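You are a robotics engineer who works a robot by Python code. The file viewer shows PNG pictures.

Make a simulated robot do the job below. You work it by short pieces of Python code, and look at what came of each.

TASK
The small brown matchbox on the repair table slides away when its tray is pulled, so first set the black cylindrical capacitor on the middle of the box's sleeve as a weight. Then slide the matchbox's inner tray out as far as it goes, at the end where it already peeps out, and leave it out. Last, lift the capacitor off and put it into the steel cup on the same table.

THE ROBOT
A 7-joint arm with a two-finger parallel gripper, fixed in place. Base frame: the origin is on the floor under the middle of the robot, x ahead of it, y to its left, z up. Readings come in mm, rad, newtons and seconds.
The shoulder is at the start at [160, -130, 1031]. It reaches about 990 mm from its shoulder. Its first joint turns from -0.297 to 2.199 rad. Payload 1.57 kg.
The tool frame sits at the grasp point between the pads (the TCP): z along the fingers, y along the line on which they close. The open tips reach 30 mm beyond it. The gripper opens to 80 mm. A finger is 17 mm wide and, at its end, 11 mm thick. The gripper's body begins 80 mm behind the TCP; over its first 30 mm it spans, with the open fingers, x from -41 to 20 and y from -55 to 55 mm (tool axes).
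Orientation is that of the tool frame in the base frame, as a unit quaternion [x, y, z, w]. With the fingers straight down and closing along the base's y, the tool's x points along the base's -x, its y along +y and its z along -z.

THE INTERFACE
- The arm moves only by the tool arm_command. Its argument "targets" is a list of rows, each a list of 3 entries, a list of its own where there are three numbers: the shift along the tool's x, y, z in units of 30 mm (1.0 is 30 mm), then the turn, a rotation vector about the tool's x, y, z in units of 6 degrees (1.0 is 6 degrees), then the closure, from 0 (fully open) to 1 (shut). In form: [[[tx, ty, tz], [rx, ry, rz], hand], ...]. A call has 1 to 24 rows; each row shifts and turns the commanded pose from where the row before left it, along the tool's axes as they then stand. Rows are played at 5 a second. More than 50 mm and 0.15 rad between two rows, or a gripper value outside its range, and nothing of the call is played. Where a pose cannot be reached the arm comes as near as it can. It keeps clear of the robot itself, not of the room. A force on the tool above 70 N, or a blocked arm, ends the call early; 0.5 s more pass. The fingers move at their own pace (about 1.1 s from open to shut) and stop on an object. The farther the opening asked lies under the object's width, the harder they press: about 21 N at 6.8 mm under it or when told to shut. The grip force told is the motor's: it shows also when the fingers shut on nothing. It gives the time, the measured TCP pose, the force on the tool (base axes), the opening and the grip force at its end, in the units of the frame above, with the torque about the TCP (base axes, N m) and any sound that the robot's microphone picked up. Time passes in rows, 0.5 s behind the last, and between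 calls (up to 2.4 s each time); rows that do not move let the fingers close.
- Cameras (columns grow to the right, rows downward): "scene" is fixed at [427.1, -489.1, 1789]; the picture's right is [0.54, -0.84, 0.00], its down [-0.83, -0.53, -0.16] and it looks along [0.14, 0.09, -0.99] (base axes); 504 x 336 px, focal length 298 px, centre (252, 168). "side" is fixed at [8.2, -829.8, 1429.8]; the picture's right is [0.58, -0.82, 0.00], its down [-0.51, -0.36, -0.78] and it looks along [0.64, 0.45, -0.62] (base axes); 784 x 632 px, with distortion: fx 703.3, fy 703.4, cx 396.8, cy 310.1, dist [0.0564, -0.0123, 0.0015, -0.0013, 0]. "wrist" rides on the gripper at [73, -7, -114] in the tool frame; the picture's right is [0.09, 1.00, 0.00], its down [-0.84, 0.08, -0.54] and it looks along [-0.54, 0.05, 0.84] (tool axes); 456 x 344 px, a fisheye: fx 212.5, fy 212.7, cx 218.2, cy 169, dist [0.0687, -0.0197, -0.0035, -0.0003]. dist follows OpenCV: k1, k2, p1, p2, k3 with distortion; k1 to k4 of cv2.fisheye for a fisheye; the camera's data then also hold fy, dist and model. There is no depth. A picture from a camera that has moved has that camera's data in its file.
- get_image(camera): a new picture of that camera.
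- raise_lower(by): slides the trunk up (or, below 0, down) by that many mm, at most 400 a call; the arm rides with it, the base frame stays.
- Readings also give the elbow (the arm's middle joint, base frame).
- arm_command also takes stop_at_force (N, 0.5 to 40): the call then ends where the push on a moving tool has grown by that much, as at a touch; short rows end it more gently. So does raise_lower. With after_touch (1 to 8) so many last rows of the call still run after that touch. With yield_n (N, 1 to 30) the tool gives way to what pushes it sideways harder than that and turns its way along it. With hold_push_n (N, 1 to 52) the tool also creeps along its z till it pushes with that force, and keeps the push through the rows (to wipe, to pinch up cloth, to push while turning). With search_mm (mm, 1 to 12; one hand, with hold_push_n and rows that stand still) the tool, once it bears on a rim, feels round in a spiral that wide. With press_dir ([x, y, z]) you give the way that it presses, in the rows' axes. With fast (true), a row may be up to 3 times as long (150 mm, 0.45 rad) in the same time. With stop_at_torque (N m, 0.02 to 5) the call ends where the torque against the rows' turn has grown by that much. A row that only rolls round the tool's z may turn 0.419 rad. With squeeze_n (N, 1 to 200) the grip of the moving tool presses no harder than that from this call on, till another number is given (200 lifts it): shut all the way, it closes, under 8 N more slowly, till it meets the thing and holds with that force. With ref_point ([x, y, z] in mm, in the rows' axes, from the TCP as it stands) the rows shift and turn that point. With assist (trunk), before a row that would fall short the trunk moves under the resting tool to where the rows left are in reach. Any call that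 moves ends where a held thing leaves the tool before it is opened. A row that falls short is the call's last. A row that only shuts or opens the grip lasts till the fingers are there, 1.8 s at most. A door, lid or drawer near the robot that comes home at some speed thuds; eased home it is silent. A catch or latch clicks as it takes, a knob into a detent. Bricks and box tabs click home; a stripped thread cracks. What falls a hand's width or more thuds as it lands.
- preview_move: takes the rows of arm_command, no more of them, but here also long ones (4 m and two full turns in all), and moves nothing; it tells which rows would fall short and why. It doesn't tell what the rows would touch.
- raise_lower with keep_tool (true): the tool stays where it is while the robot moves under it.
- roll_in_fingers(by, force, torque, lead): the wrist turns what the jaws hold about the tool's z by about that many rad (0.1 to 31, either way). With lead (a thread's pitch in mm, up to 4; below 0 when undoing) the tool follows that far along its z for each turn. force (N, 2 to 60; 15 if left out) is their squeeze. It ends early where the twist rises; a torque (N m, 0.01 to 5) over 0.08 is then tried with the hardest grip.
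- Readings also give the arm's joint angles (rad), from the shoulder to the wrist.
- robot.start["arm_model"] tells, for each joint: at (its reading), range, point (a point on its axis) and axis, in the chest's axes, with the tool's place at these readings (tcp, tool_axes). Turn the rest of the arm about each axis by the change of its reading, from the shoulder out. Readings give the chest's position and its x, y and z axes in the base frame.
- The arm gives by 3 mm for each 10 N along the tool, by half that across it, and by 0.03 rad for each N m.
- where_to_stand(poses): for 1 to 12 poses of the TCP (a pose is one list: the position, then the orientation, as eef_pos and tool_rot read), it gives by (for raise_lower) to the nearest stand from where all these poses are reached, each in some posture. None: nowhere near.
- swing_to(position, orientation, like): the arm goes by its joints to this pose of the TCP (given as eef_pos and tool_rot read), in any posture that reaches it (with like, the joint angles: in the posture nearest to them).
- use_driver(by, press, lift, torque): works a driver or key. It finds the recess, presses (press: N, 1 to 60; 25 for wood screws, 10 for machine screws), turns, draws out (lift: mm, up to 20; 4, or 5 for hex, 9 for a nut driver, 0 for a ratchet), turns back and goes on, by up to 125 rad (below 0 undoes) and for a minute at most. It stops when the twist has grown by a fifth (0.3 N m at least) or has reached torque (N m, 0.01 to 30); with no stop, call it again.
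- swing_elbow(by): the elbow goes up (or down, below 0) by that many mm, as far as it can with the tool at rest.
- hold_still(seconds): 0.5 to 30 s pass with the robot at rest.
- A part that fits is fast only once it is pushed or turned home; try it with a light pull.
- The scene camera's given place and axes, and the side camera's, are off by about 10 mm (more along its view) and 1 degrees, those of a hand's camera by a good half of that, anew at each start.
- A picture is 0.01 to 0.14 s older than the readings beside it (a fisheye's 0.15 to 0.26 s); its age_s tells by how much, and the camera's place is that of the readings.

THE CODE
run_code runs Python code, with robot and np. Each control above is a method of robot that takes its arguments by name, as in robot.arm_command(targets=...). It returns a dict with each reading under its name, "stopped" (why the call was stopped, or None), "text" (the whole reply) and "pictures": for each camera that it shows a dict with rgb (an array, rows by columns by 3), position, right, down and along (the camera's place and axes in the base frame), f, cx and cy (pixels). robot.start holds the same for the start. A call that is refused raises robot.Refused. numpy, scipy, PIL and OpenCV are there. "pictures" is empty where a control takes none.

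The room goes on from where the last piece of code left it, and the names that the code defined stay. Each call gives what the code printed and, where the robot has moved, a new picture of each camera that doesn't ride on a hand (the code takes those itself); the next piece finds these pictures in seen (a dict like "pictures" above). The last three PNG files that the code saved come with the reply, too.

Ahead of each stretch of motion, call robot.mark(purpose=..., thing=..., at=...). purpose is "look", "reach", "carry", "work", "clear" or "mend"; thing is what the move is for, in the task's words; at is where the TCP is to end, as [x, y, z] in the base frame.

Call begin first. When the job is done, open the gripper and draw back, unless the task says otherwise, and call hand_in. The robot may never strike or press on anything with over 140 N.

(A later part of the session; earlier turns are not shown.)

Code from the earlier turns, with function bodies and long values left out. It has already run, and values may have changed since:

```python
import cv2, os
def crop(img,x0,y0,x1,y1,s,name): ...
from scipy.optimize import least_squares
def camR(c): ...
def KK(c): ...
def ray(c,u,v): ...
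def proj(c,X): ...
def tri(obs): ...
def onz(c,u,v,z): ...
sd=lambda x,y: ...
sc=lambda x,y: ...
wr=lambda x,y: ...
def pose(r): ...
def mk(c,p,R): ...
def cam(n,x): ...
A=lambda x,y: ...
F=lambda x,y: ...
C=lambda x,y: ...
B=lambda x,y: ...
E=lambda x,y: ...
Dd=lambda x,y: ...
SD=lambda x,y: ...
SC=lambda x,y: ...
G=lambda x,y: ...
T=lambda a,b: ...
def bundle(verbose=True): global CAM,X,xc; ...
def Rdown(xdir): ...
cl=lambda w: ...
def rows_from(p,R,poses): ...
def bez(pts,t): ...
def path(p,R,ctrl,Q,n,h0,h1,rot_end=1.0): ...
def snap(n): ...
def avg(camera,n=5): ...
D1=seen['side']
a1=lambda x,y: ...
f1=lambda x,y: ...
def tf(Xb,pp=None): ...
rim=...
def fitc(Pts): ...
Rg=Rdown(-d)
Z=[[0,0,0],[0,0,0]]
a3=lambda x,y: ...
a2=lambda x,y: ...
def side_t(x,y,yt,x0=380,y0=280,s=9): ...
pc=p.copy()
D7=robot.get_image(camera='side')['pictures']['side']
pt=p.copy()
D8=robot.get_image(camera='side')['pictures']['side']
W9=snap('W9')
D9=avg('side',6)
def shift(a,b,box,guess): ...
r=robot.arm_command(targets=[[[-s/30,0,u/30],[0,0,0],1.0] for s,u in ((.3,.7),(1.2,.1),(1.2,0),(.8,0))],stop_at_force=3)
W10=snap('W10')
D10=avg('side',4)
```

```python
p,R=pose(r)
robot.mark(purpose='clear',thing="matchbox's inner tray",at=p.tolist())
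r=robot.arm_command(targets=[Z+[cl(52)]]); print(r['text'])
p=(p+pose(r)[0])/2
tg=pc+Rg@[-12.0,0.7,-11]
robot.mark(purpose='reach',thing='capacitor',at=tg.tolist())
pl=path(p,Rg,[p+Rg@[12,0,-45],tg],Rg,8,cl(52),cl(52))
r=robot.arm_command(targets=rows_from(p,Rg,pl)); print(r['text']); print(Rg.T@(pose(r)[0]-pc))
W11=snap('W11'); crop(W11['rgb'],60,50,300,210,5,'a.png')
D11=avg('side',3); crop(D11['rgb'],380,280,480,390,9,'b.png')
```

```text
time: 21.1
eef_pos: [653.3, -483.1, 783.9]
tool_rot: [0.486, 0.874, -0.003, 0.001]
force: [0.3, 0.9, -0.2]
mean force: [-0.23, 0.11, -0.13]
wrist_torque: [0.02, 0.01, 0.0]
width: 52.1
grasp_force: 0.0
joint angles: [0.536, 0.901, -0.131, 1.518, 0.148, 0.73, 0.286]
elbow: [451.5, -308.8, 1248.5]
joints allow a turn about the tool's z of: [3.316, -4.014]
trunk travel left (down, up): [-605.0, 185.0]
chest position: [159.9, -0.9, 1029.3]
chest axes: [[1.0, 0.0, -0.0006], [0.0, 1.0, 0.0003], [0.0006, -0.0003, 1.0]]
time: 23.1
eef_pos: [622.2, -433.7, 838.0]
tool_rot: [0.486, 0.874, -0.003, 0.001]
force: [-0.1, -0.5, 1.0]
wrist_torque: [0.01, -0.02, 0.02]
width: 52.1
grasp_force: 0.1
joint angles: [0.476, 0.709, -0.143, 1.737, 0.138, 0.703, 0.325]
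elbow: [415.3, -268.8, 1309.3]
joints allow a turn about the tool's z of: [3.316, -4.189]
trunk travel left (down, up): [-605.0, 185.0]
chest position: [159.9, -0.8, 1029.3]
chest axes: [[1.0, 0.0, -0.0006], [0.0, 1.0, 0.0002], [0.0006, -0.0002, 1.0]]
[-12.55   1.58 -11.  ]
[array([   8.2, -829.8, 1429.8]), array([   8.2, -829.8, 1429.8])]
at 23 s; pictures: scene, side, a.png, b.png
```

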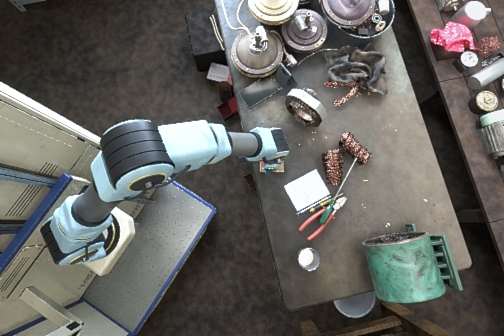

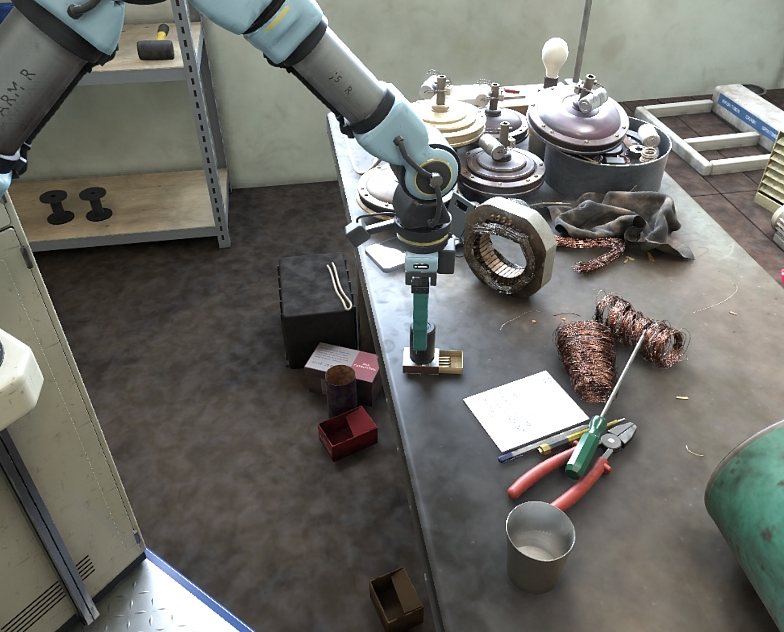

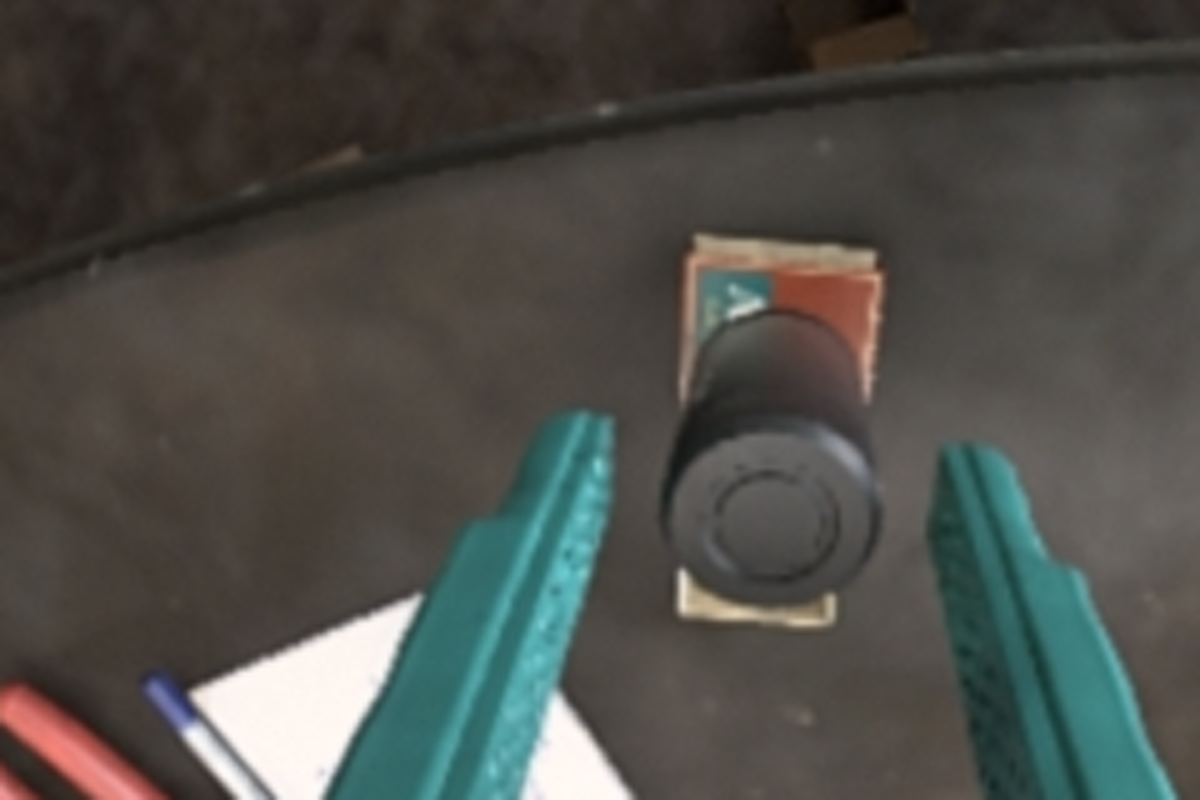

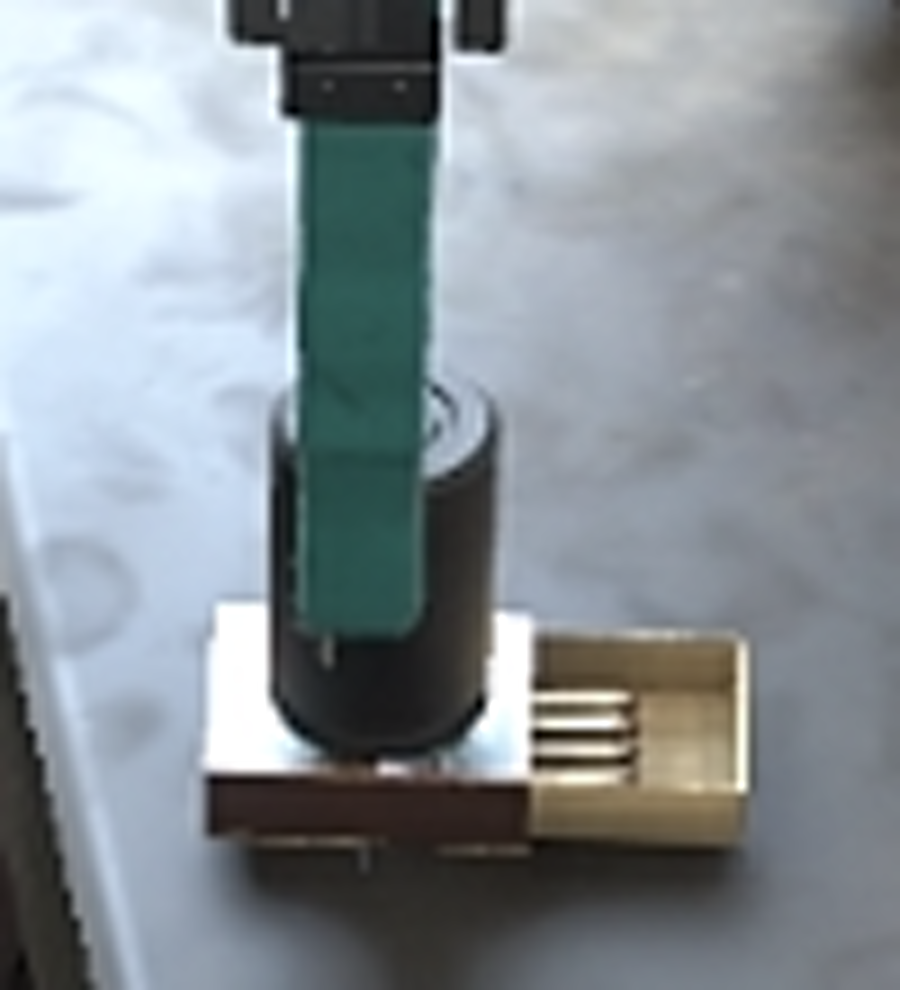

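```python
r=robot.arm_command(targets=[Z+[1.0],Z+[1.0]],squeeze_n=15); print(r['text'])
W12=snap('W12')
if 31<r['width']<37:
    p,R=pose(r); pg2=p.copy()
    cup=np.array([424.8,-703.5,0])
    tg=cup+Rg@[1,0,0]+[0,0,910]
    robot.mark(purpose='carry',thing='capacitor into the steel cup',at=[tg[0],tg[1],825])
    pl=path(p,R,[p+[0,0,130],tg+[15,20,50],tg],R,18,1,1)
    print(np.array([q for q,_,_ in pl]))
    r=robot.arm_command(targets=rows_from(p,R,pl)); print(r['text'])
    W13=snap('W13'); crop(W13['rgb'],120,50,300,210,6,'a.png')
    D13=avg('side',3); crop(D13['rgb'],490,430,610,600,6,'b.png'); crop(D13['rgb'],390,330,480,390,10,'c.png')
```

```text
time: 24.5
eef_pos: [622.1, -433.4, 837.8]
tool_rot: [0.486, 0.874, -0.002, 0.0]
force: [-0.1, -0.9, 0.1]
mean force: [0.02, -0.05, 0.01]
wrist_torque: [0.02, -0.01, -0.02]
width: 33.8
grasp_force: 13.1
joint angles: [0.476, 0.709, -0.143, 1.737, 0.138, 0.707, 0.325]
elbow: [415.0, -266.7, 1313.9]
joints allow a turn about the tool's z of: [3.316, -4.189]
trunk travel left (down, up): [-605.0, 185.0]
chest position: [159.9, -0.8, 1029.3]
chest axes: [[1.0, 0.0, -0.0006], [0.0, 1.0, 0.0002], [0.0006, -0.0002, 1.0]]
[[ 622.05 -433.46  841.29]
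 [ 621.42 -434.32  851.14]
 [ 618.86 -437.82  866.05]
 [ 612.77 -446.12  883.57]
 [ 602.5  -460.11  900.64]
 [ 588.64 -479.01  915.17]
 [ 572.2  -501.41  926.52]
 [ 554.13 -526.03  934.77]
 [ 535.2  -551.82  940.18]
 [ 516.08 -577.87  943.02]
 [ 497.35 -603.37  943.57]
 [ 479.6  -627.54  942.03]
 [ 463.36 -649.62  938.63]
 [ 449.22 -668.84  933.56]
 [ 437.77 -684.39  927.09]
 [ 429.66 -695.39  919.72]
 [ 425.37 -701.18  912.96]
 [ 424.27 -702.65  910.  ]]
time: 28.6
eef_pos: [423.5, -703.6, 910.6]
tool_rot: [0.485, 0.874, -0.003, 0.003]
force: [0.0, 0.0, -0.3]
wrist_torque: [-0.01, 0.0, 0.01]
width: 33.8
grasp_force: 13.2
joint angles: [1.031, 0.768, -0.178, 1.374, 0.145, 1.004, -0.223]
elbow: [309.4, -396.9, 1291.8]
joints allow a turn about the tool's z of: [3.665, -3.491]
trunk travel left (down, up): [-605.0, 185.0]
chest position: [159.7, -1.2, 1029.3]
chest axes: [[1.0, -0.0001, -0.0004], [0.0001, 1.0, 0.0005], [0.0004, -0.0005, 1.0]]
[array([   8.2, -829.8, 1429.8]), array([   8.2, -829.8, 1429.8])]
at 29 s; pictures: scene, side, a.png, b.png, c.png
```

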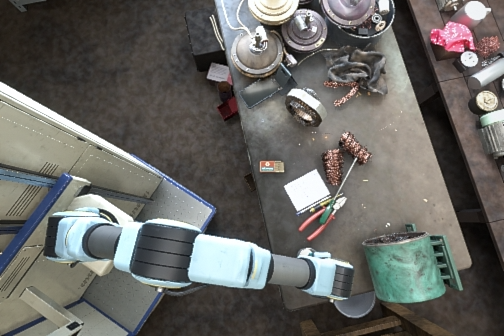

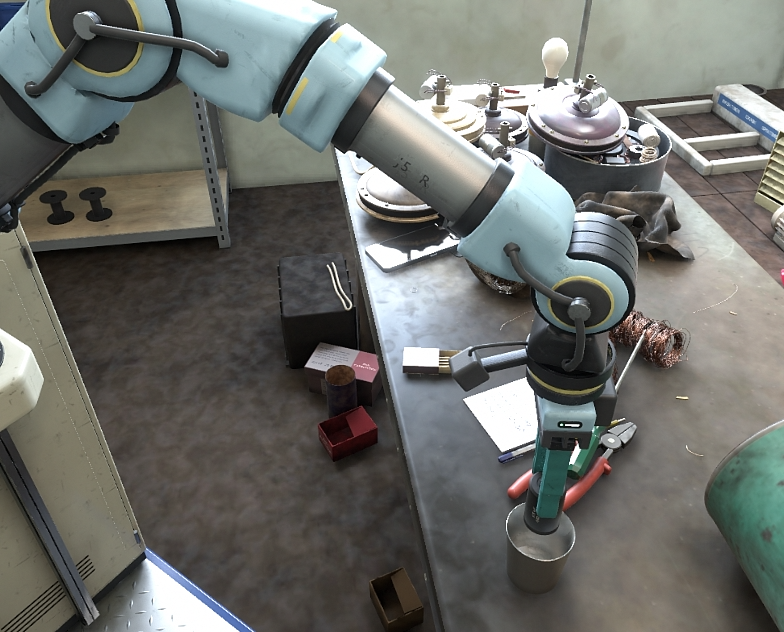

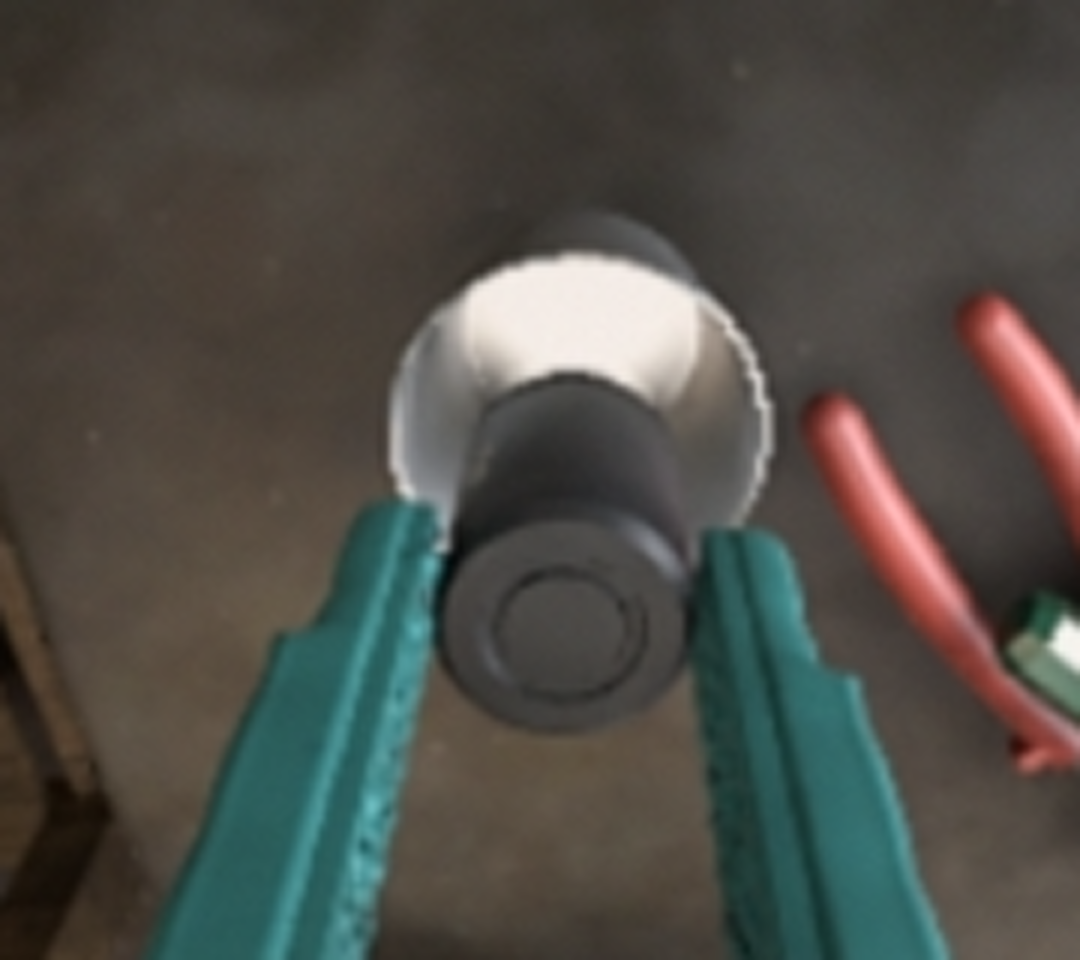

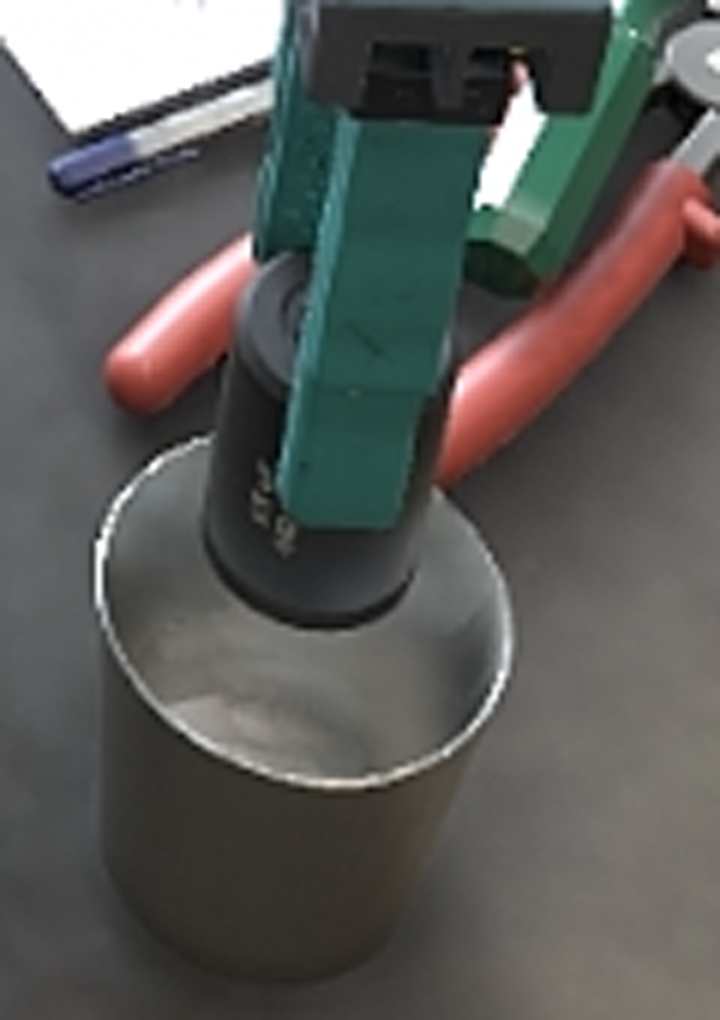

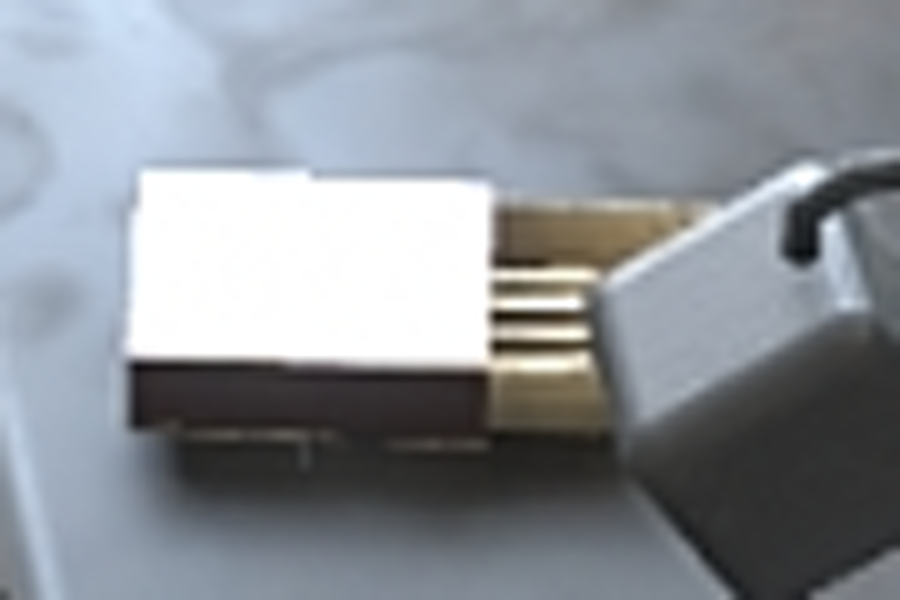

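```python
c=cam('W13',xc); p,R=pose(r)
w=lambda x,y:(120+x/6,50+y/6)
rimw=[(404,488),(393,435),(403,375),(440,312),(500,268),(580,253),(660,270),(725,318),(760,380),(768,435),(752,500)]
zb=p[2]-72; zt=zb+53
ct=onz(c,*w(567,628),zt); print('cap top',Rg.T@(ct-p))
cb=fitc([onz(c,*w(x,y),zb+1) for x,y in [(483,418),(515,386),(575,371),(635,390),(668,425)]]); print('cap bottom',cb,Rg.T@(np.r_[cb[0][:2],zb]-p))
for z in (816,820,824):
    f=fitc([onz(c,*w(x,y),z) for x,y in rimw]); print(z,f,Rg.T@(np.r_[f[0][:2],z]-p))
    f=fitc([onz(CAM['D'],490+x/8,490+y/8,z-3) for x,y in rim]); print('   side',f,Rg.T@(np.r_[f[0][:2],z]-p))
f=fitc([onz(CAM['D'],490+x/6,430+y/6,zb-2) for x,y in [(203,530),(220,580),(265,618),(325,632),(380,617),(412,580)]]); print('side cap bottom',f,Rg.T@(np.r_[f[0][:2],zb]-p))
```

```text
cap top [ 1.21  0.7  19.  ]
cap bottom (array([ 423.52, -702.49,   17.  ]), np.float64(0.10139730890228549)) [ 0.93  0.61 72.  ]
816 (array([ 425.98, -704.45,   33.45]), np.float64(0.24174081699660377)) [-2.04  1.65 94.6 ]
   side (array([ 427.7 , -703.82,   33.82]), np.float64(0.6096747903888371)) [-2.41  3.44 94.6 ]
820 (array([ 425.13, -703.22,   32.83]), np.float64(0.23723574872779807)) [-0.54  1.58 90.6 ]
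   side (array([ 424.95, -704.65,   33.6 ]), np.float64(0.6057291605009425)) [-1.66  0.68 90.6 ]
824 (array([ 424.27, -701.98,   32.2 ]), np.float64(0.23273068044086642)) [ 0.96  1.51 86.6 ]
   side (array([ 422.21, -705.47,   33.38]), np.float64(0.6017835307787323)) [-0.9  -2.09 86.6 ]
side cap bottom (array([ 421.82, -704.49,   17.05]), np.float64(0.14769935133737633)) [ 0.14 -1.9  72.  ]
at 29 s; pictures: none, as the robot has not moved
```

```python
p,R=pose(r)
tg=p+Rg@[-1.8,1.0,0]; tg[2]=856
robot.mark(purpose='carry',thing='capacitor into the steel cup',at=[tg[0],tg[1],825])
pl=path(p,Rg,[tg+[0,0,30],tg],Rg,5,1,1)
r=robot.arm_command(targets=rows_from(p,Rg,pl)); print(r['text'])
if r['stopped'] is None:
    r=robot.arm_command(targets=[[[0,0,s/30],[0,0,0],1.0] for s in (4,5,5,5,4,3,2,1.5,1.5,1.5,1.5,1.5)],stop_at_force=2.0); print(r['text'])
W14=snap('W14'); crop(W14['rgb'],120,70,300,230,6,'a.png')
D14=avg('side',3); crop(D14['rgb'],490,460,610,600,7,'b.png')
```

```text
time: 30.0
eef_pos: [425.7, -704.0, 853.4]
tool_rot: [0.485, 0.874, -0.002, 0.002]
force: [0.0, 0.1, -1.1]
wrist_torque: [0.02, 0.0, 0.03]
width: 33.8
grasp_force: 13.4
joint angles: [1.037, 0.845, -0.166, 1.401, 0.155, 0.901, -0.229]
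elbow: [320.9, -414.5, 1269.4]
joints allow a turn about the tool's z of: [3.84, -3.491]
trunk travel left (down, up): [-605.0, 185.0]
chest position: [159.7, -1.2, 1029.3]
chest axes: [[1.0, 0.0, -0.0004], [0.0, 1.0, 0.0006], [0.0004, -0.0006, 1.0]]
time: 31.4
eef_pos: [426.6, -704.1, 844.3]
tool_rot: [0.485, 0.874, -0.002, 0.002]
force: [0.6, 0.0, -1.1]
wrist_torque: [0.05, -0.01, 0.0]
width: 33.8
grasp_force: 13.4
joint angles: [1.038, 0.86, -0.162, 1.401, 0.157, 0.885, -0.23]
elbow: [322.8, -418.0, 1262.3]
joints allow a turn about the tool's z of: [3.84, -3.491]
trunk travel left (down, up): [-605.0, 185.0]
chest position: [159.7, -1.2, 1029.3]
chest axes: [[1.0, 0.0, -0.0004], [0.0, 1.0, 0.0006], [0.0004, -0.0006, 1.0]]
stopped in row 4: the force on the tool changed by as much as was asked; the commanded pose now lies on the row's line, as far along as the tool got
[array([   8.2, -829.8, 1429.8]), array([   8.2, -829.8, 1429.8])]
at 31 s; pictures: scene, side, a.png, b.png
```

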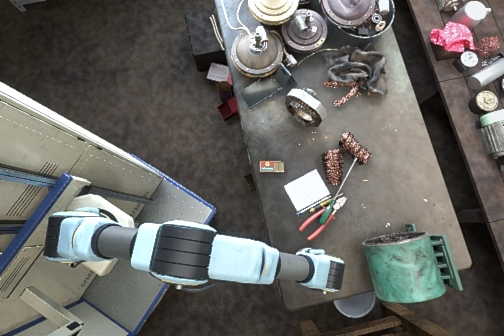

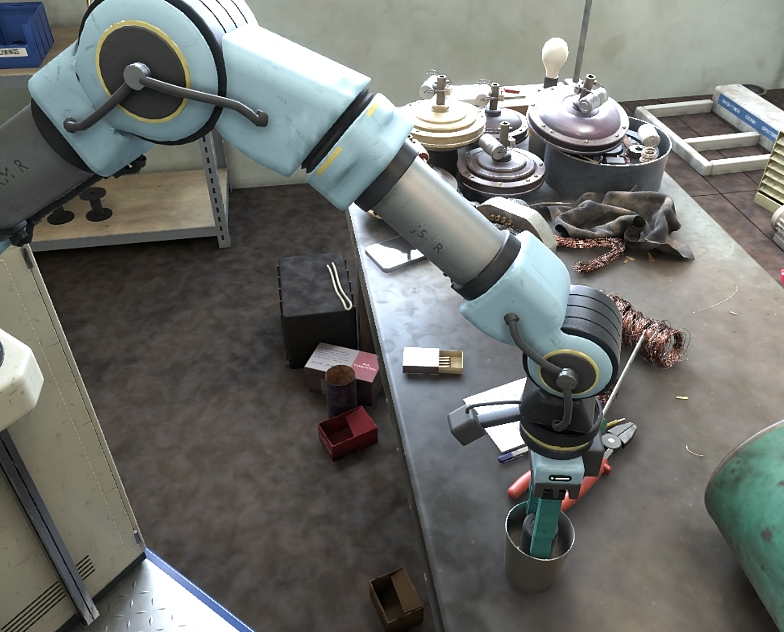

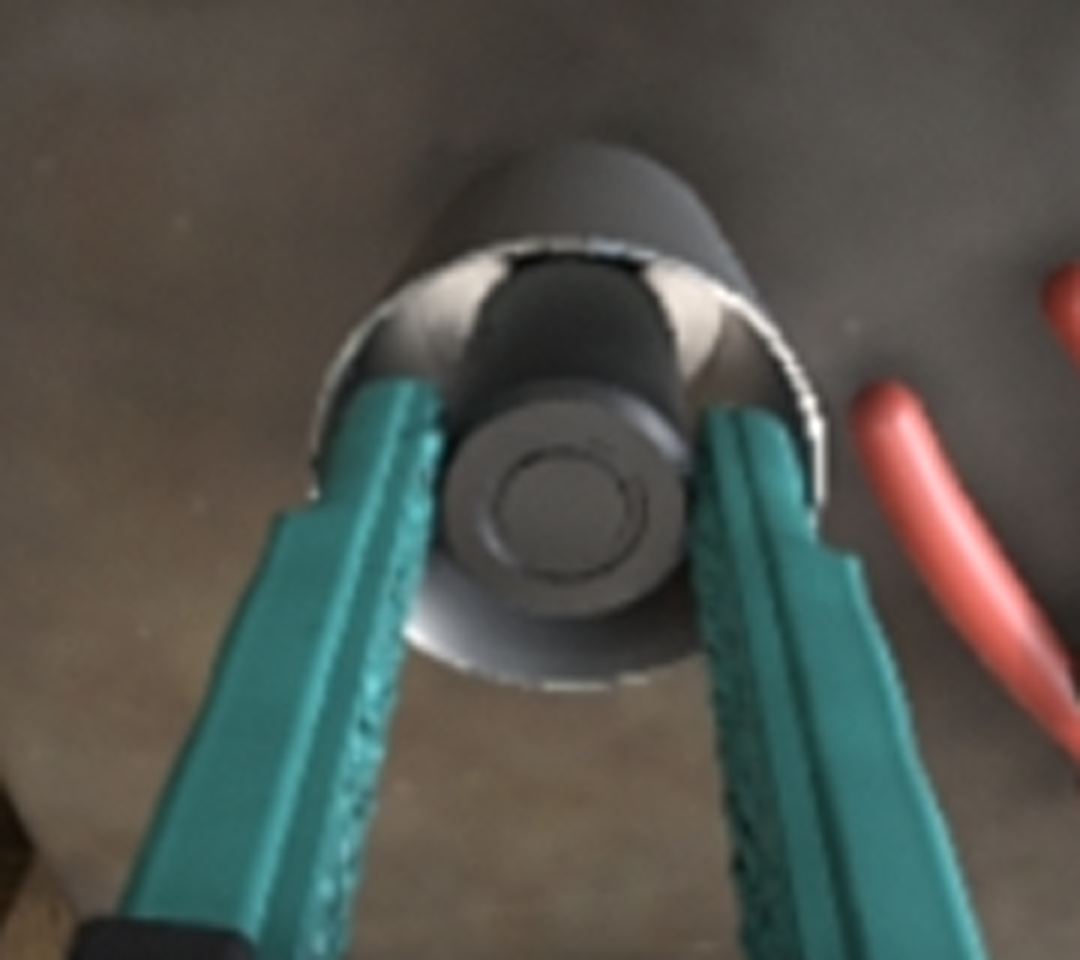

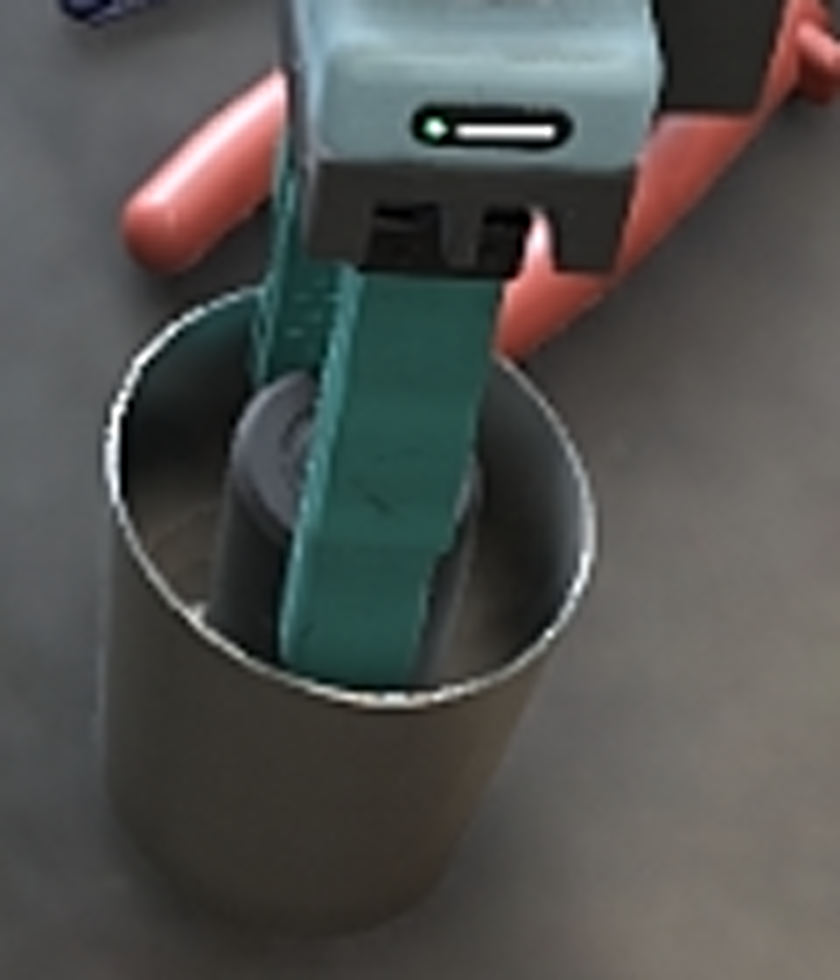

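```python
from scipy.ndimage import map_coordinates
def shift2(a,b,box):
    x0,y0,x1,y1=box
    def pre(c):
        g=c['rgb'].astype(float).mean(2); return cv2.GaussianBlur(g,(0,0),.7)-cv2.GaussianBlur(g,(0,0),2)
    ga,gb=pre(a),pre(b); yy,xx=np.mgrid[y0:y1,x0:x1]; t=ga[y0:y1,x0:x1]; sub=gb[y0-8:y1+8,x0-8:x1+8]
    f=lambda s:(map_coordinates(sub,[yy+s[1]-y0+8,xx+s[0]-x0+8],order=3)*s[2]-t).ravel()
    return least_squares(f,[0.,0.,1]).x
print('rim left',shift2(D13,D14,(502,508,520,550)),'rim near',shift2(D13,D14,(555,540,580,565)),'base',shift2(D13,D14,(503,572,560,598)),'ref pliers',shift2(D13,D14,(503,480,522,500)))
c=cam('W14',xc); p,R=pose(r); w=lambda x,y:(120+x/6,70+y/6)
rimw2=[(311,460),(325,385),(375,317),(460,262),(570,245),(670,265),(760,320),(808,400),(820,470),(408,632),(480,674),(570,687),(650,678)]
for z in (816,818,820,822):
    f=fitc([onz(c,*w(x,y),z) for x,y in rimw2]); print(z,f,Rg.T@(np.r_[f[0][:2],z]-p))
print('cap top',Rg.T@(onz(c,*w(567,510),p[2]-19)-p))
for px in [(362,388),(440,385),(706,410),(778,418)]: print('tip',Rg.T@(onz(c,*w(*px),p[2]-30)-p))
for px in [(325,495),(805,500)]: print('finger at rim level',Rg.T@(onz(c,*w(*px),p[2]-10)-p))
c=cam('W13',xc); w=lambda x,y:(120+x/6,50+y/6)
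for z in (752,760,770): print('floor',z,fitc([onz(c,*w(x,y),z) for x,y in [(468,295),(465,335),(478,375),(495,400),(665,412),(690,375),(699,335),(695,295)]]))
crop(D13['rgb'],495,495,585,600,9,'a.png');crop(D14['rgb'],495,495,585,600,9,'b.png')
```

```text
rim left [-0.57 -1.14  0.7 ] rim near [-0.54 -0.14  1.08] base [-1.94 -0.46  1.04] ref pliers [ 0.01 -0.    1.  ]
816 (array([ 426.72, -706.55,   33.22]), np.float64(0.6682896911807745)) [-2.15 -1.2  28.3 ]
818 (array([ 426.13, -705.67,   32.77]), np.float64(0.6592487416268042)) [-1.08 -1.23 26.3 ]
820 (array([ 425.54, -704.78,   32.32]), np.float64(0.650207792169855)) [-0.01 -1.26 24.3 ]
822 (array([ 424.94, -703.9 ,   31.87]), np.float64(0.6411668426540871)) [ 1.05 -1.3  22.3 ]
cap top [-0.59 -0.92 19.  ]
tip [  8.97 -28.33  30.  ]
tip [ 10.13 -18.25  30.  ]
tip [ 9.56 15.98 30.  ]
tip [ 9.33 25.44 30.  ]
finger at rim level [  4.06 -29.46  10.  ]
finger at rim level [ 8.26 26.36 10.  ]
floor 752 (array([ 424.76, -703.16,   26.23]), np.float64(0.596832018467893))
floor 760 (array([ 423.48, -701.29,   25.48]), np.float64(0.5796963830371133))
floor 770 (array([ 421.87, -698.96,   24.54]), np.float64(0.5582768381264671))
at 31 s; pictures: a.png, b.png
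```

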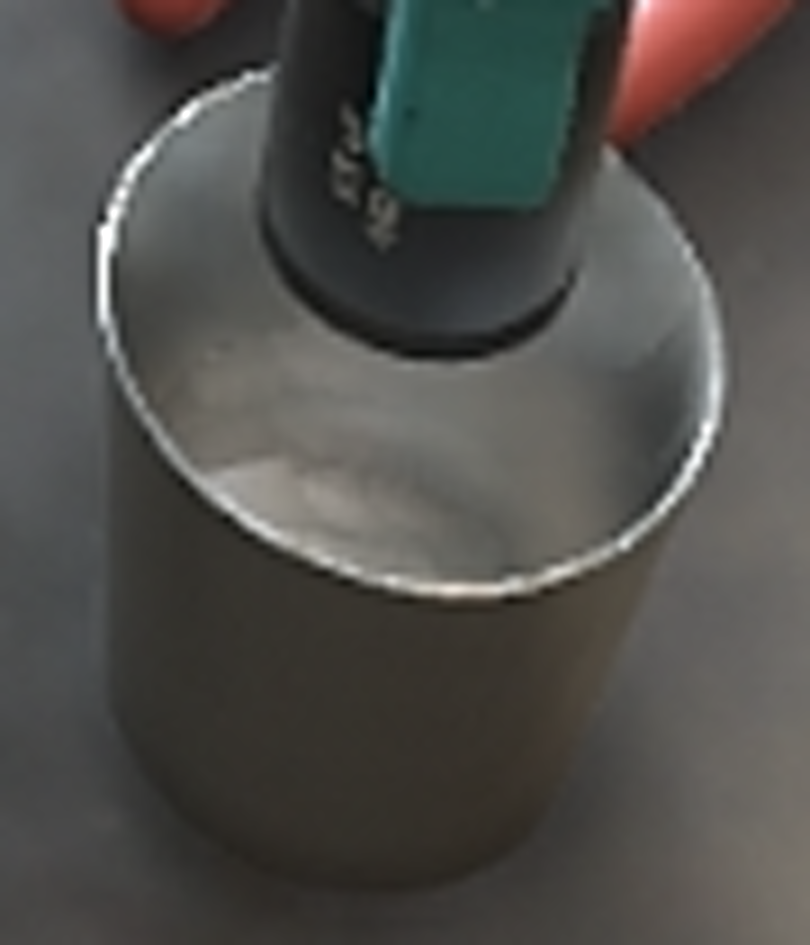

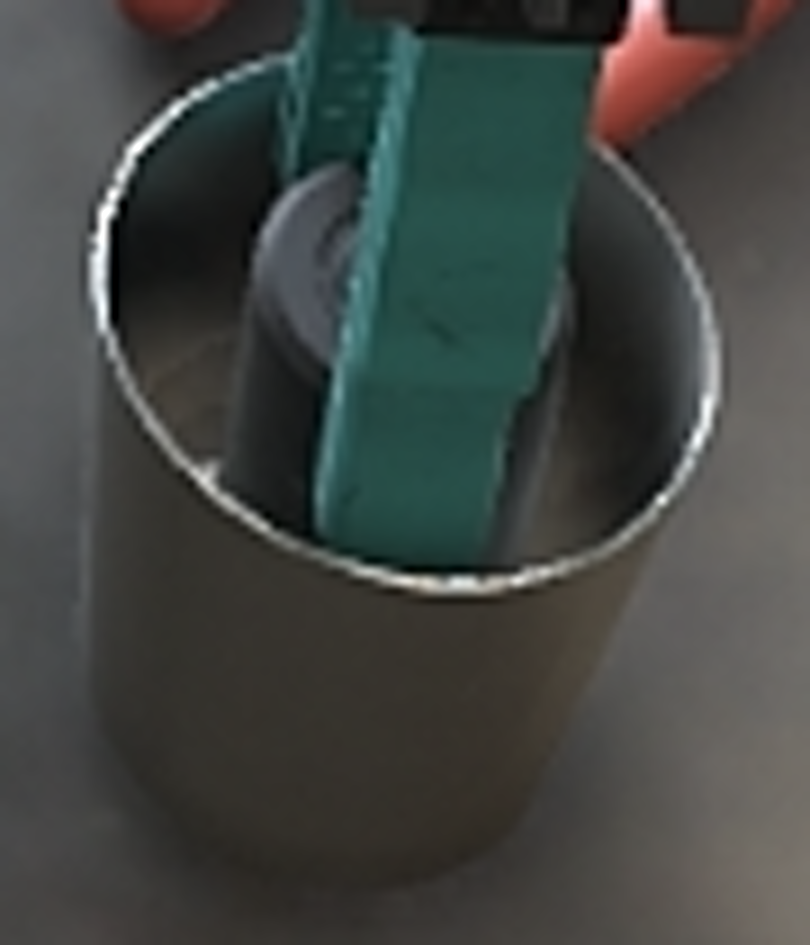

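```python
p,R=pose(r)
robot.mark(purpose='mend',thing='steel cup caught on the fingertips',at=(p+[0,0,6.5]).tolist())
r=robot.arm_command(targets=[Z+[1.0],Z+[1.0]],squeeze_n=200); print(r['text'])
D15=avg('side',3); W15=snap('W15'); crop(W15['rgb'],120,70,300,230,6,'a.png'); crop(D15['rgb'],495,495,585,600,9,'b.png')
def cupsh(Dn): print('rim left',shift2(D13,Dn,(502,508,520,550)),'rim near',shift2(D13,Dn,(555,540,580,565)),'base',shift2(D13,Dn,(503,572,560,598)))
cupsh(D15)
```

```text
time: 31.9
eef_pos: [426.4, -703.7, 844.1]
tool_rot: [0.485, 0.874, -0.002, 0.002]
force: [0.0, -0.1, -0.1]
mean force: [0.07, -0.23, -0.84]
wrist_torque: [0.03, 0.0, 0.01]
width: 33.5
grasp_force: 20.6
joint angles: [1.038, 0.86, -0.162, 1.403, 0.157, 0.883, -0.23]
elbow: [322.8, -418.0, 1262.3]
joints allow a turn about the tool's z of: [3.84, -3.491]
trunk travel left (down, up): [-605.0, 185.0]
chest position: [159.7, -1.2, 1029.3]
chest axes: [[1.0, 0.0, -0.0004], [0.0, 1.0, 0.0006], [0.0004, -0.0006, 1.0]]
[array([   8.2, -829.8, 1429.8]), array([   8.2, -829.8, 1429.8])]
rim left [-0.05 -0.22 -0.54] rim near [-2.49  0.24  1.29] base [-2.28 -0.21  0.93]
at 32 s; pictures: scene, side, a.png, b.png
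```

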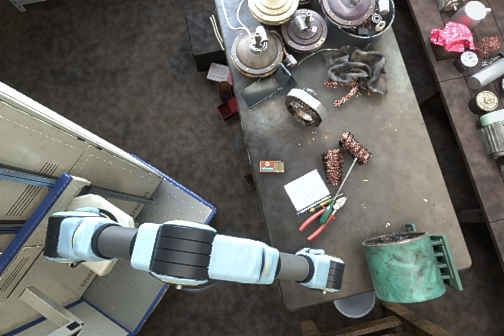

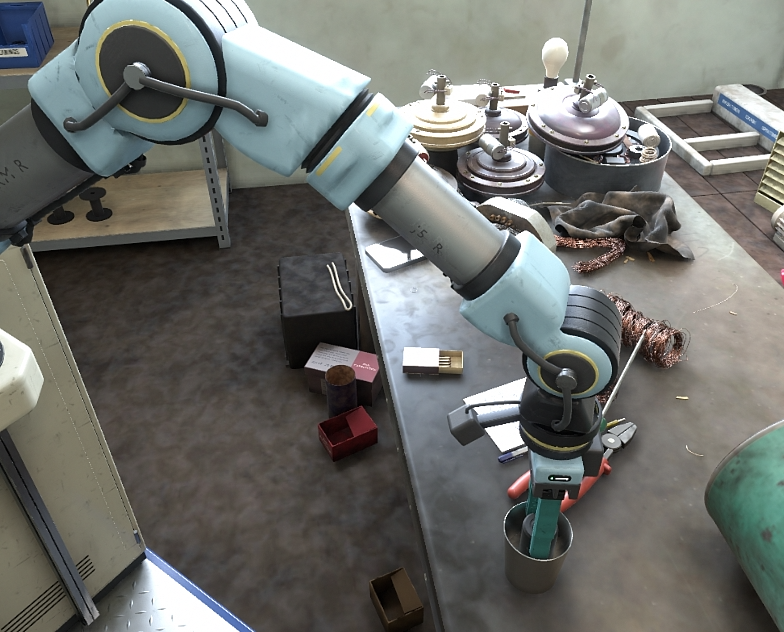

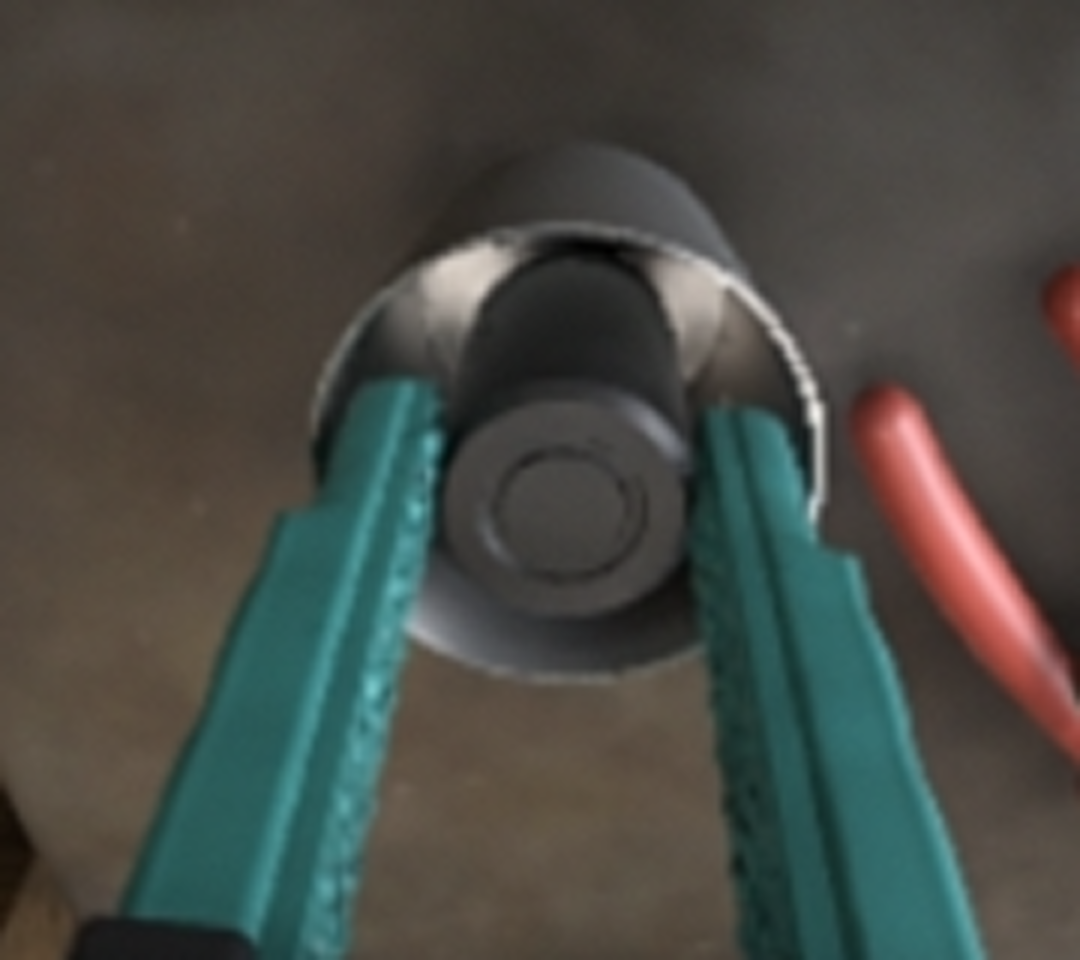

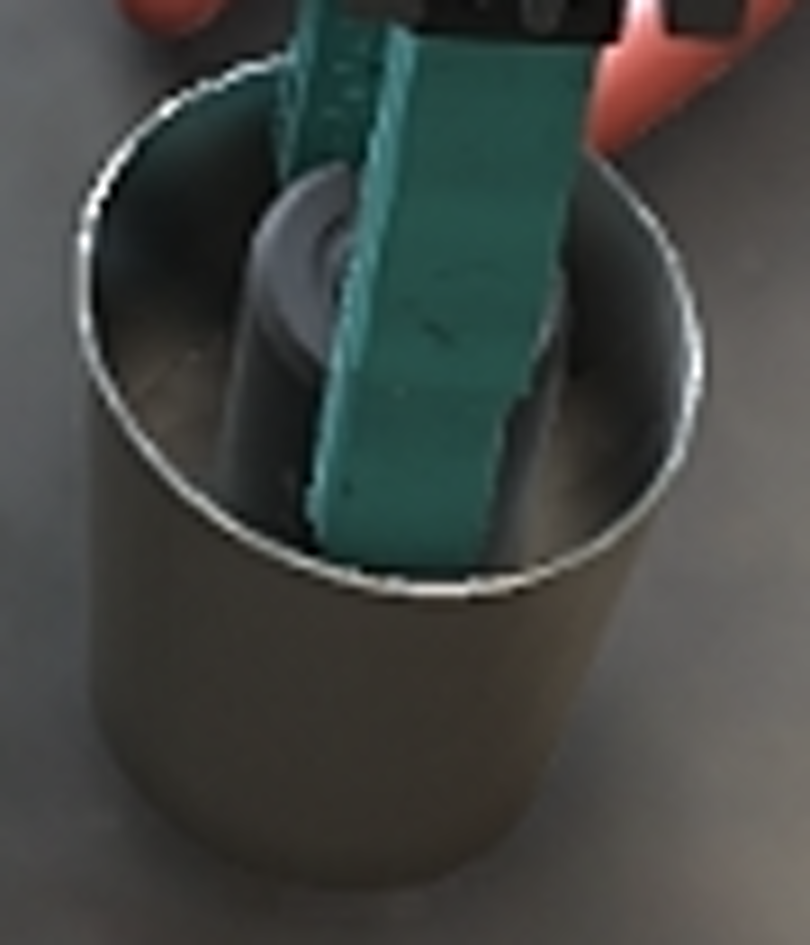

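```python
r=robot.arm_command(targets=[[[.5/30,0,-3.2/30],[0,0,0],1.0]]*2); print(r['text'])
D16=avg('side',3); W16=snap('W16'); crop(W16['rgb'],120,70,300,230,6,'a.png'); crop(D16['rgb'],495,495,585,600,9,'b.png')
print(shift2(D15,D16,(502,508,520,550)),shift2(D15,D16,(555,540,580,565)),shift2(D15,D16,(503,572,560,598)))
```

```text
time: 32.6
eef_pos: [425.7, -703.6, 848.8]
tool_rot: [0.485, 0.874, -0.002, 0.002]
force: [0.0, -0.5, -0.3]
wrist_torque: [-0.02, 0.02, -0.02]
width: 33.5
grasp_force: 20.7
joint angles: [1.037, 0.85, -0.164, 1.403, 0.155, 0.894, -0.23]
elbow: [321.5, -415.6, 1267.1]
joints allow a turn about the tool's z of: [3.84, -3.491]
trunk travel left (down, up): [-605.0, 185.0]
chest position: [159.7, -1.2, 1029.3]
chest axes: [[1.0, 0.0, -0.0004], [0.0, 1.0, 0.0006], [0.0004, -0.0006, 1.0]]
[array([   8.2, -829.8, 1429.8]), array([   8.2, -829.8, 1429.8])]
[-0.01 -0.03  0.98] [0.   0.02 1.04] [-0.01  0.    0.97]
at 33 s; pictures: scene, side, a.png, b.png
```

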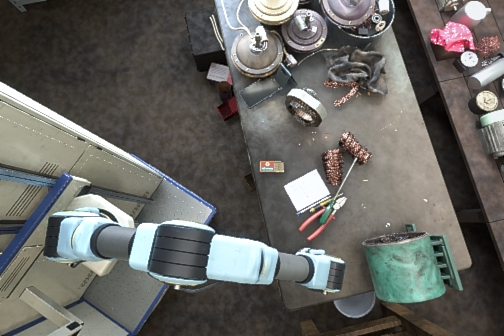

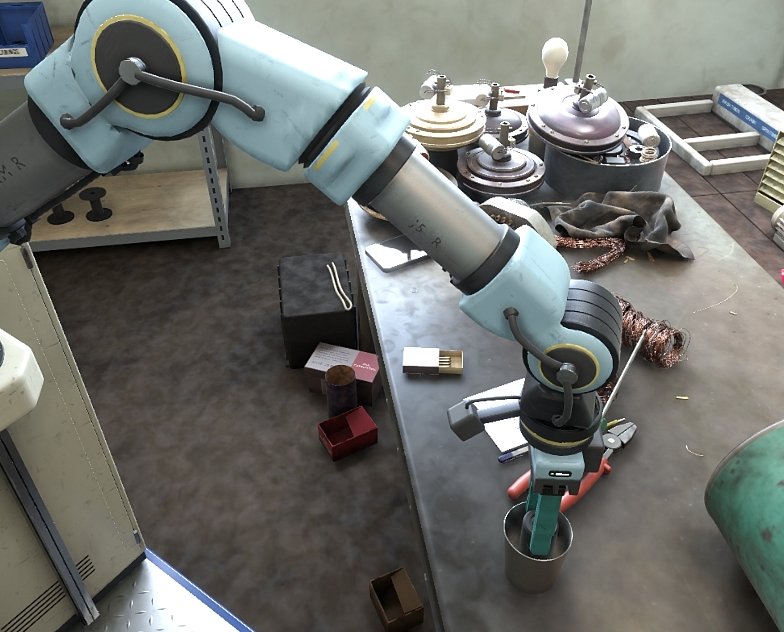

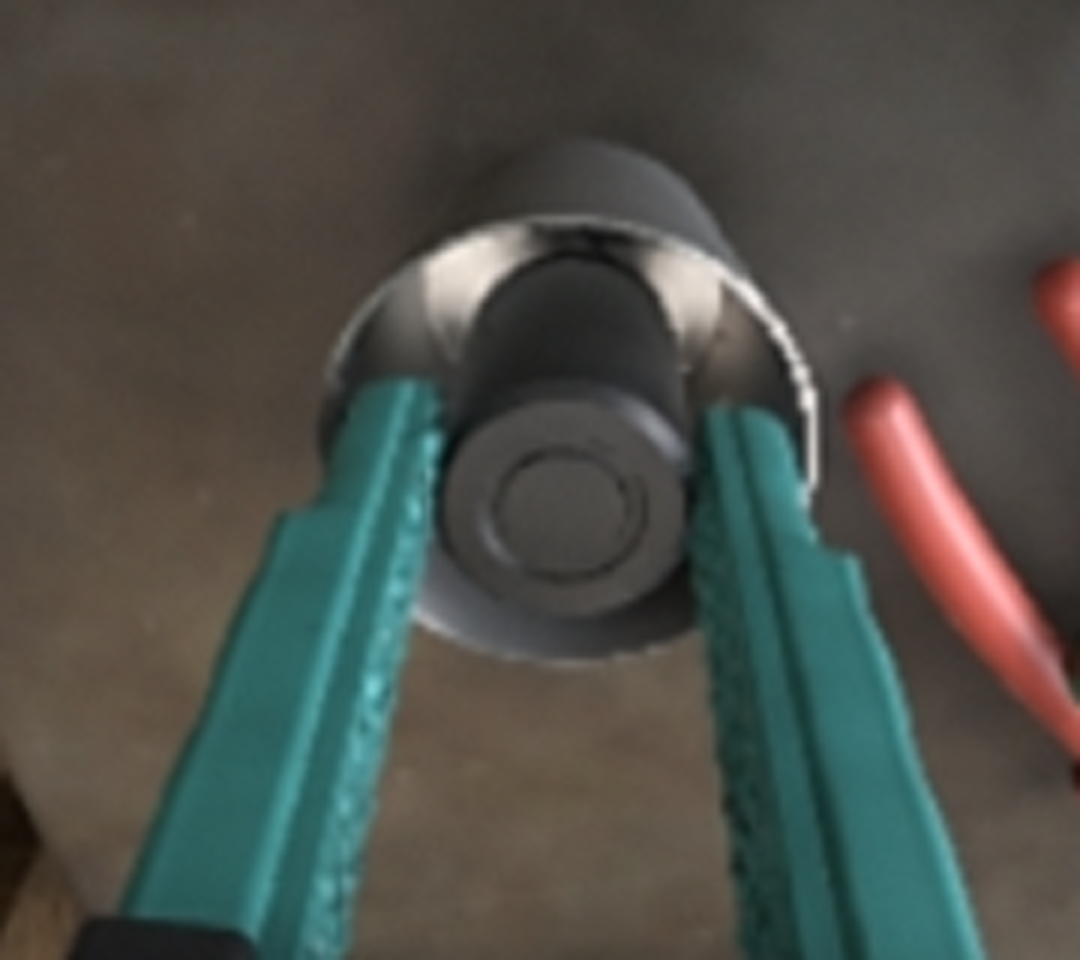

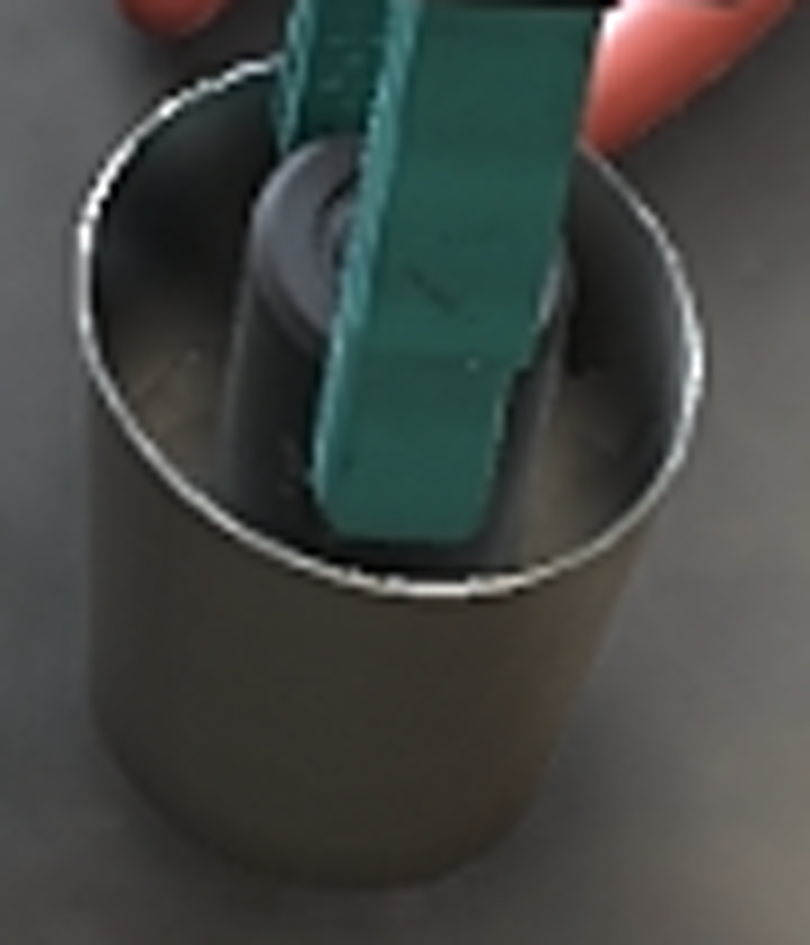

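```python
p,R=pose(r)
robot.mark(purpose='clear',thing='capacitor in the steel cup',at=(p+[0,0,2.5]).tolist())
r=robot.arm_command(targets=[[[0,0,-2.5/30],[0,0,0],1.0],Z+[1.0],Z+[cl(38)]]); print(r['text'])
D17=avg('side',3); W17=snap('W17'); crop(W17['rgb'],120,70,300,230,6,'a.png'); crop(D17['rgb'],495,495,585,600,9,'b.png')
print(shift2(D15,D17,(502,508,520,550)),shift2(D15,D17,(555,540,580,565)),shift2(D15,D17,(503,572,560,598)))
```

```text
time: 33.5
eef_pos: [424.7, -703.6, 852.1]
tool_rot: [0.485, 0.874, -0.002, 0.002]
force: [0.6, -1.0, 0.3]
mean force: [-0.07, 0.19, -0.36]
wrist_torque: [-0.01, 0.01, 0.01]
width: 38.3
grasp_force: 0.1
joint angles: [1.037, 0.846, -0.164, 1.401, 0.155, 0.899, -0.229]
elbow: [319.4, -413.0, 1267.4]
joints allow a turn about the tool's z of: [3.84, -3.491]
trunk travel left (down, up): [-605.0, 185.0]
chest position: [159.7, -1.2, 1029.3]
chest axes: [[1.0, 0.0, -0.0004], [0.0, 1.0, 0.0005], [0.0004, -0.0005, 1.0]]
[array([   8.2, -829.8, 1429.8]), array([   8.2, -829.8, 1429.8])]
[-0.    0.05  0.99] [ 0.01 -0.17  0.76] [-0.01  0.01  0.98]
at 34 s; pictures: scene, side, a.png, b.png
```

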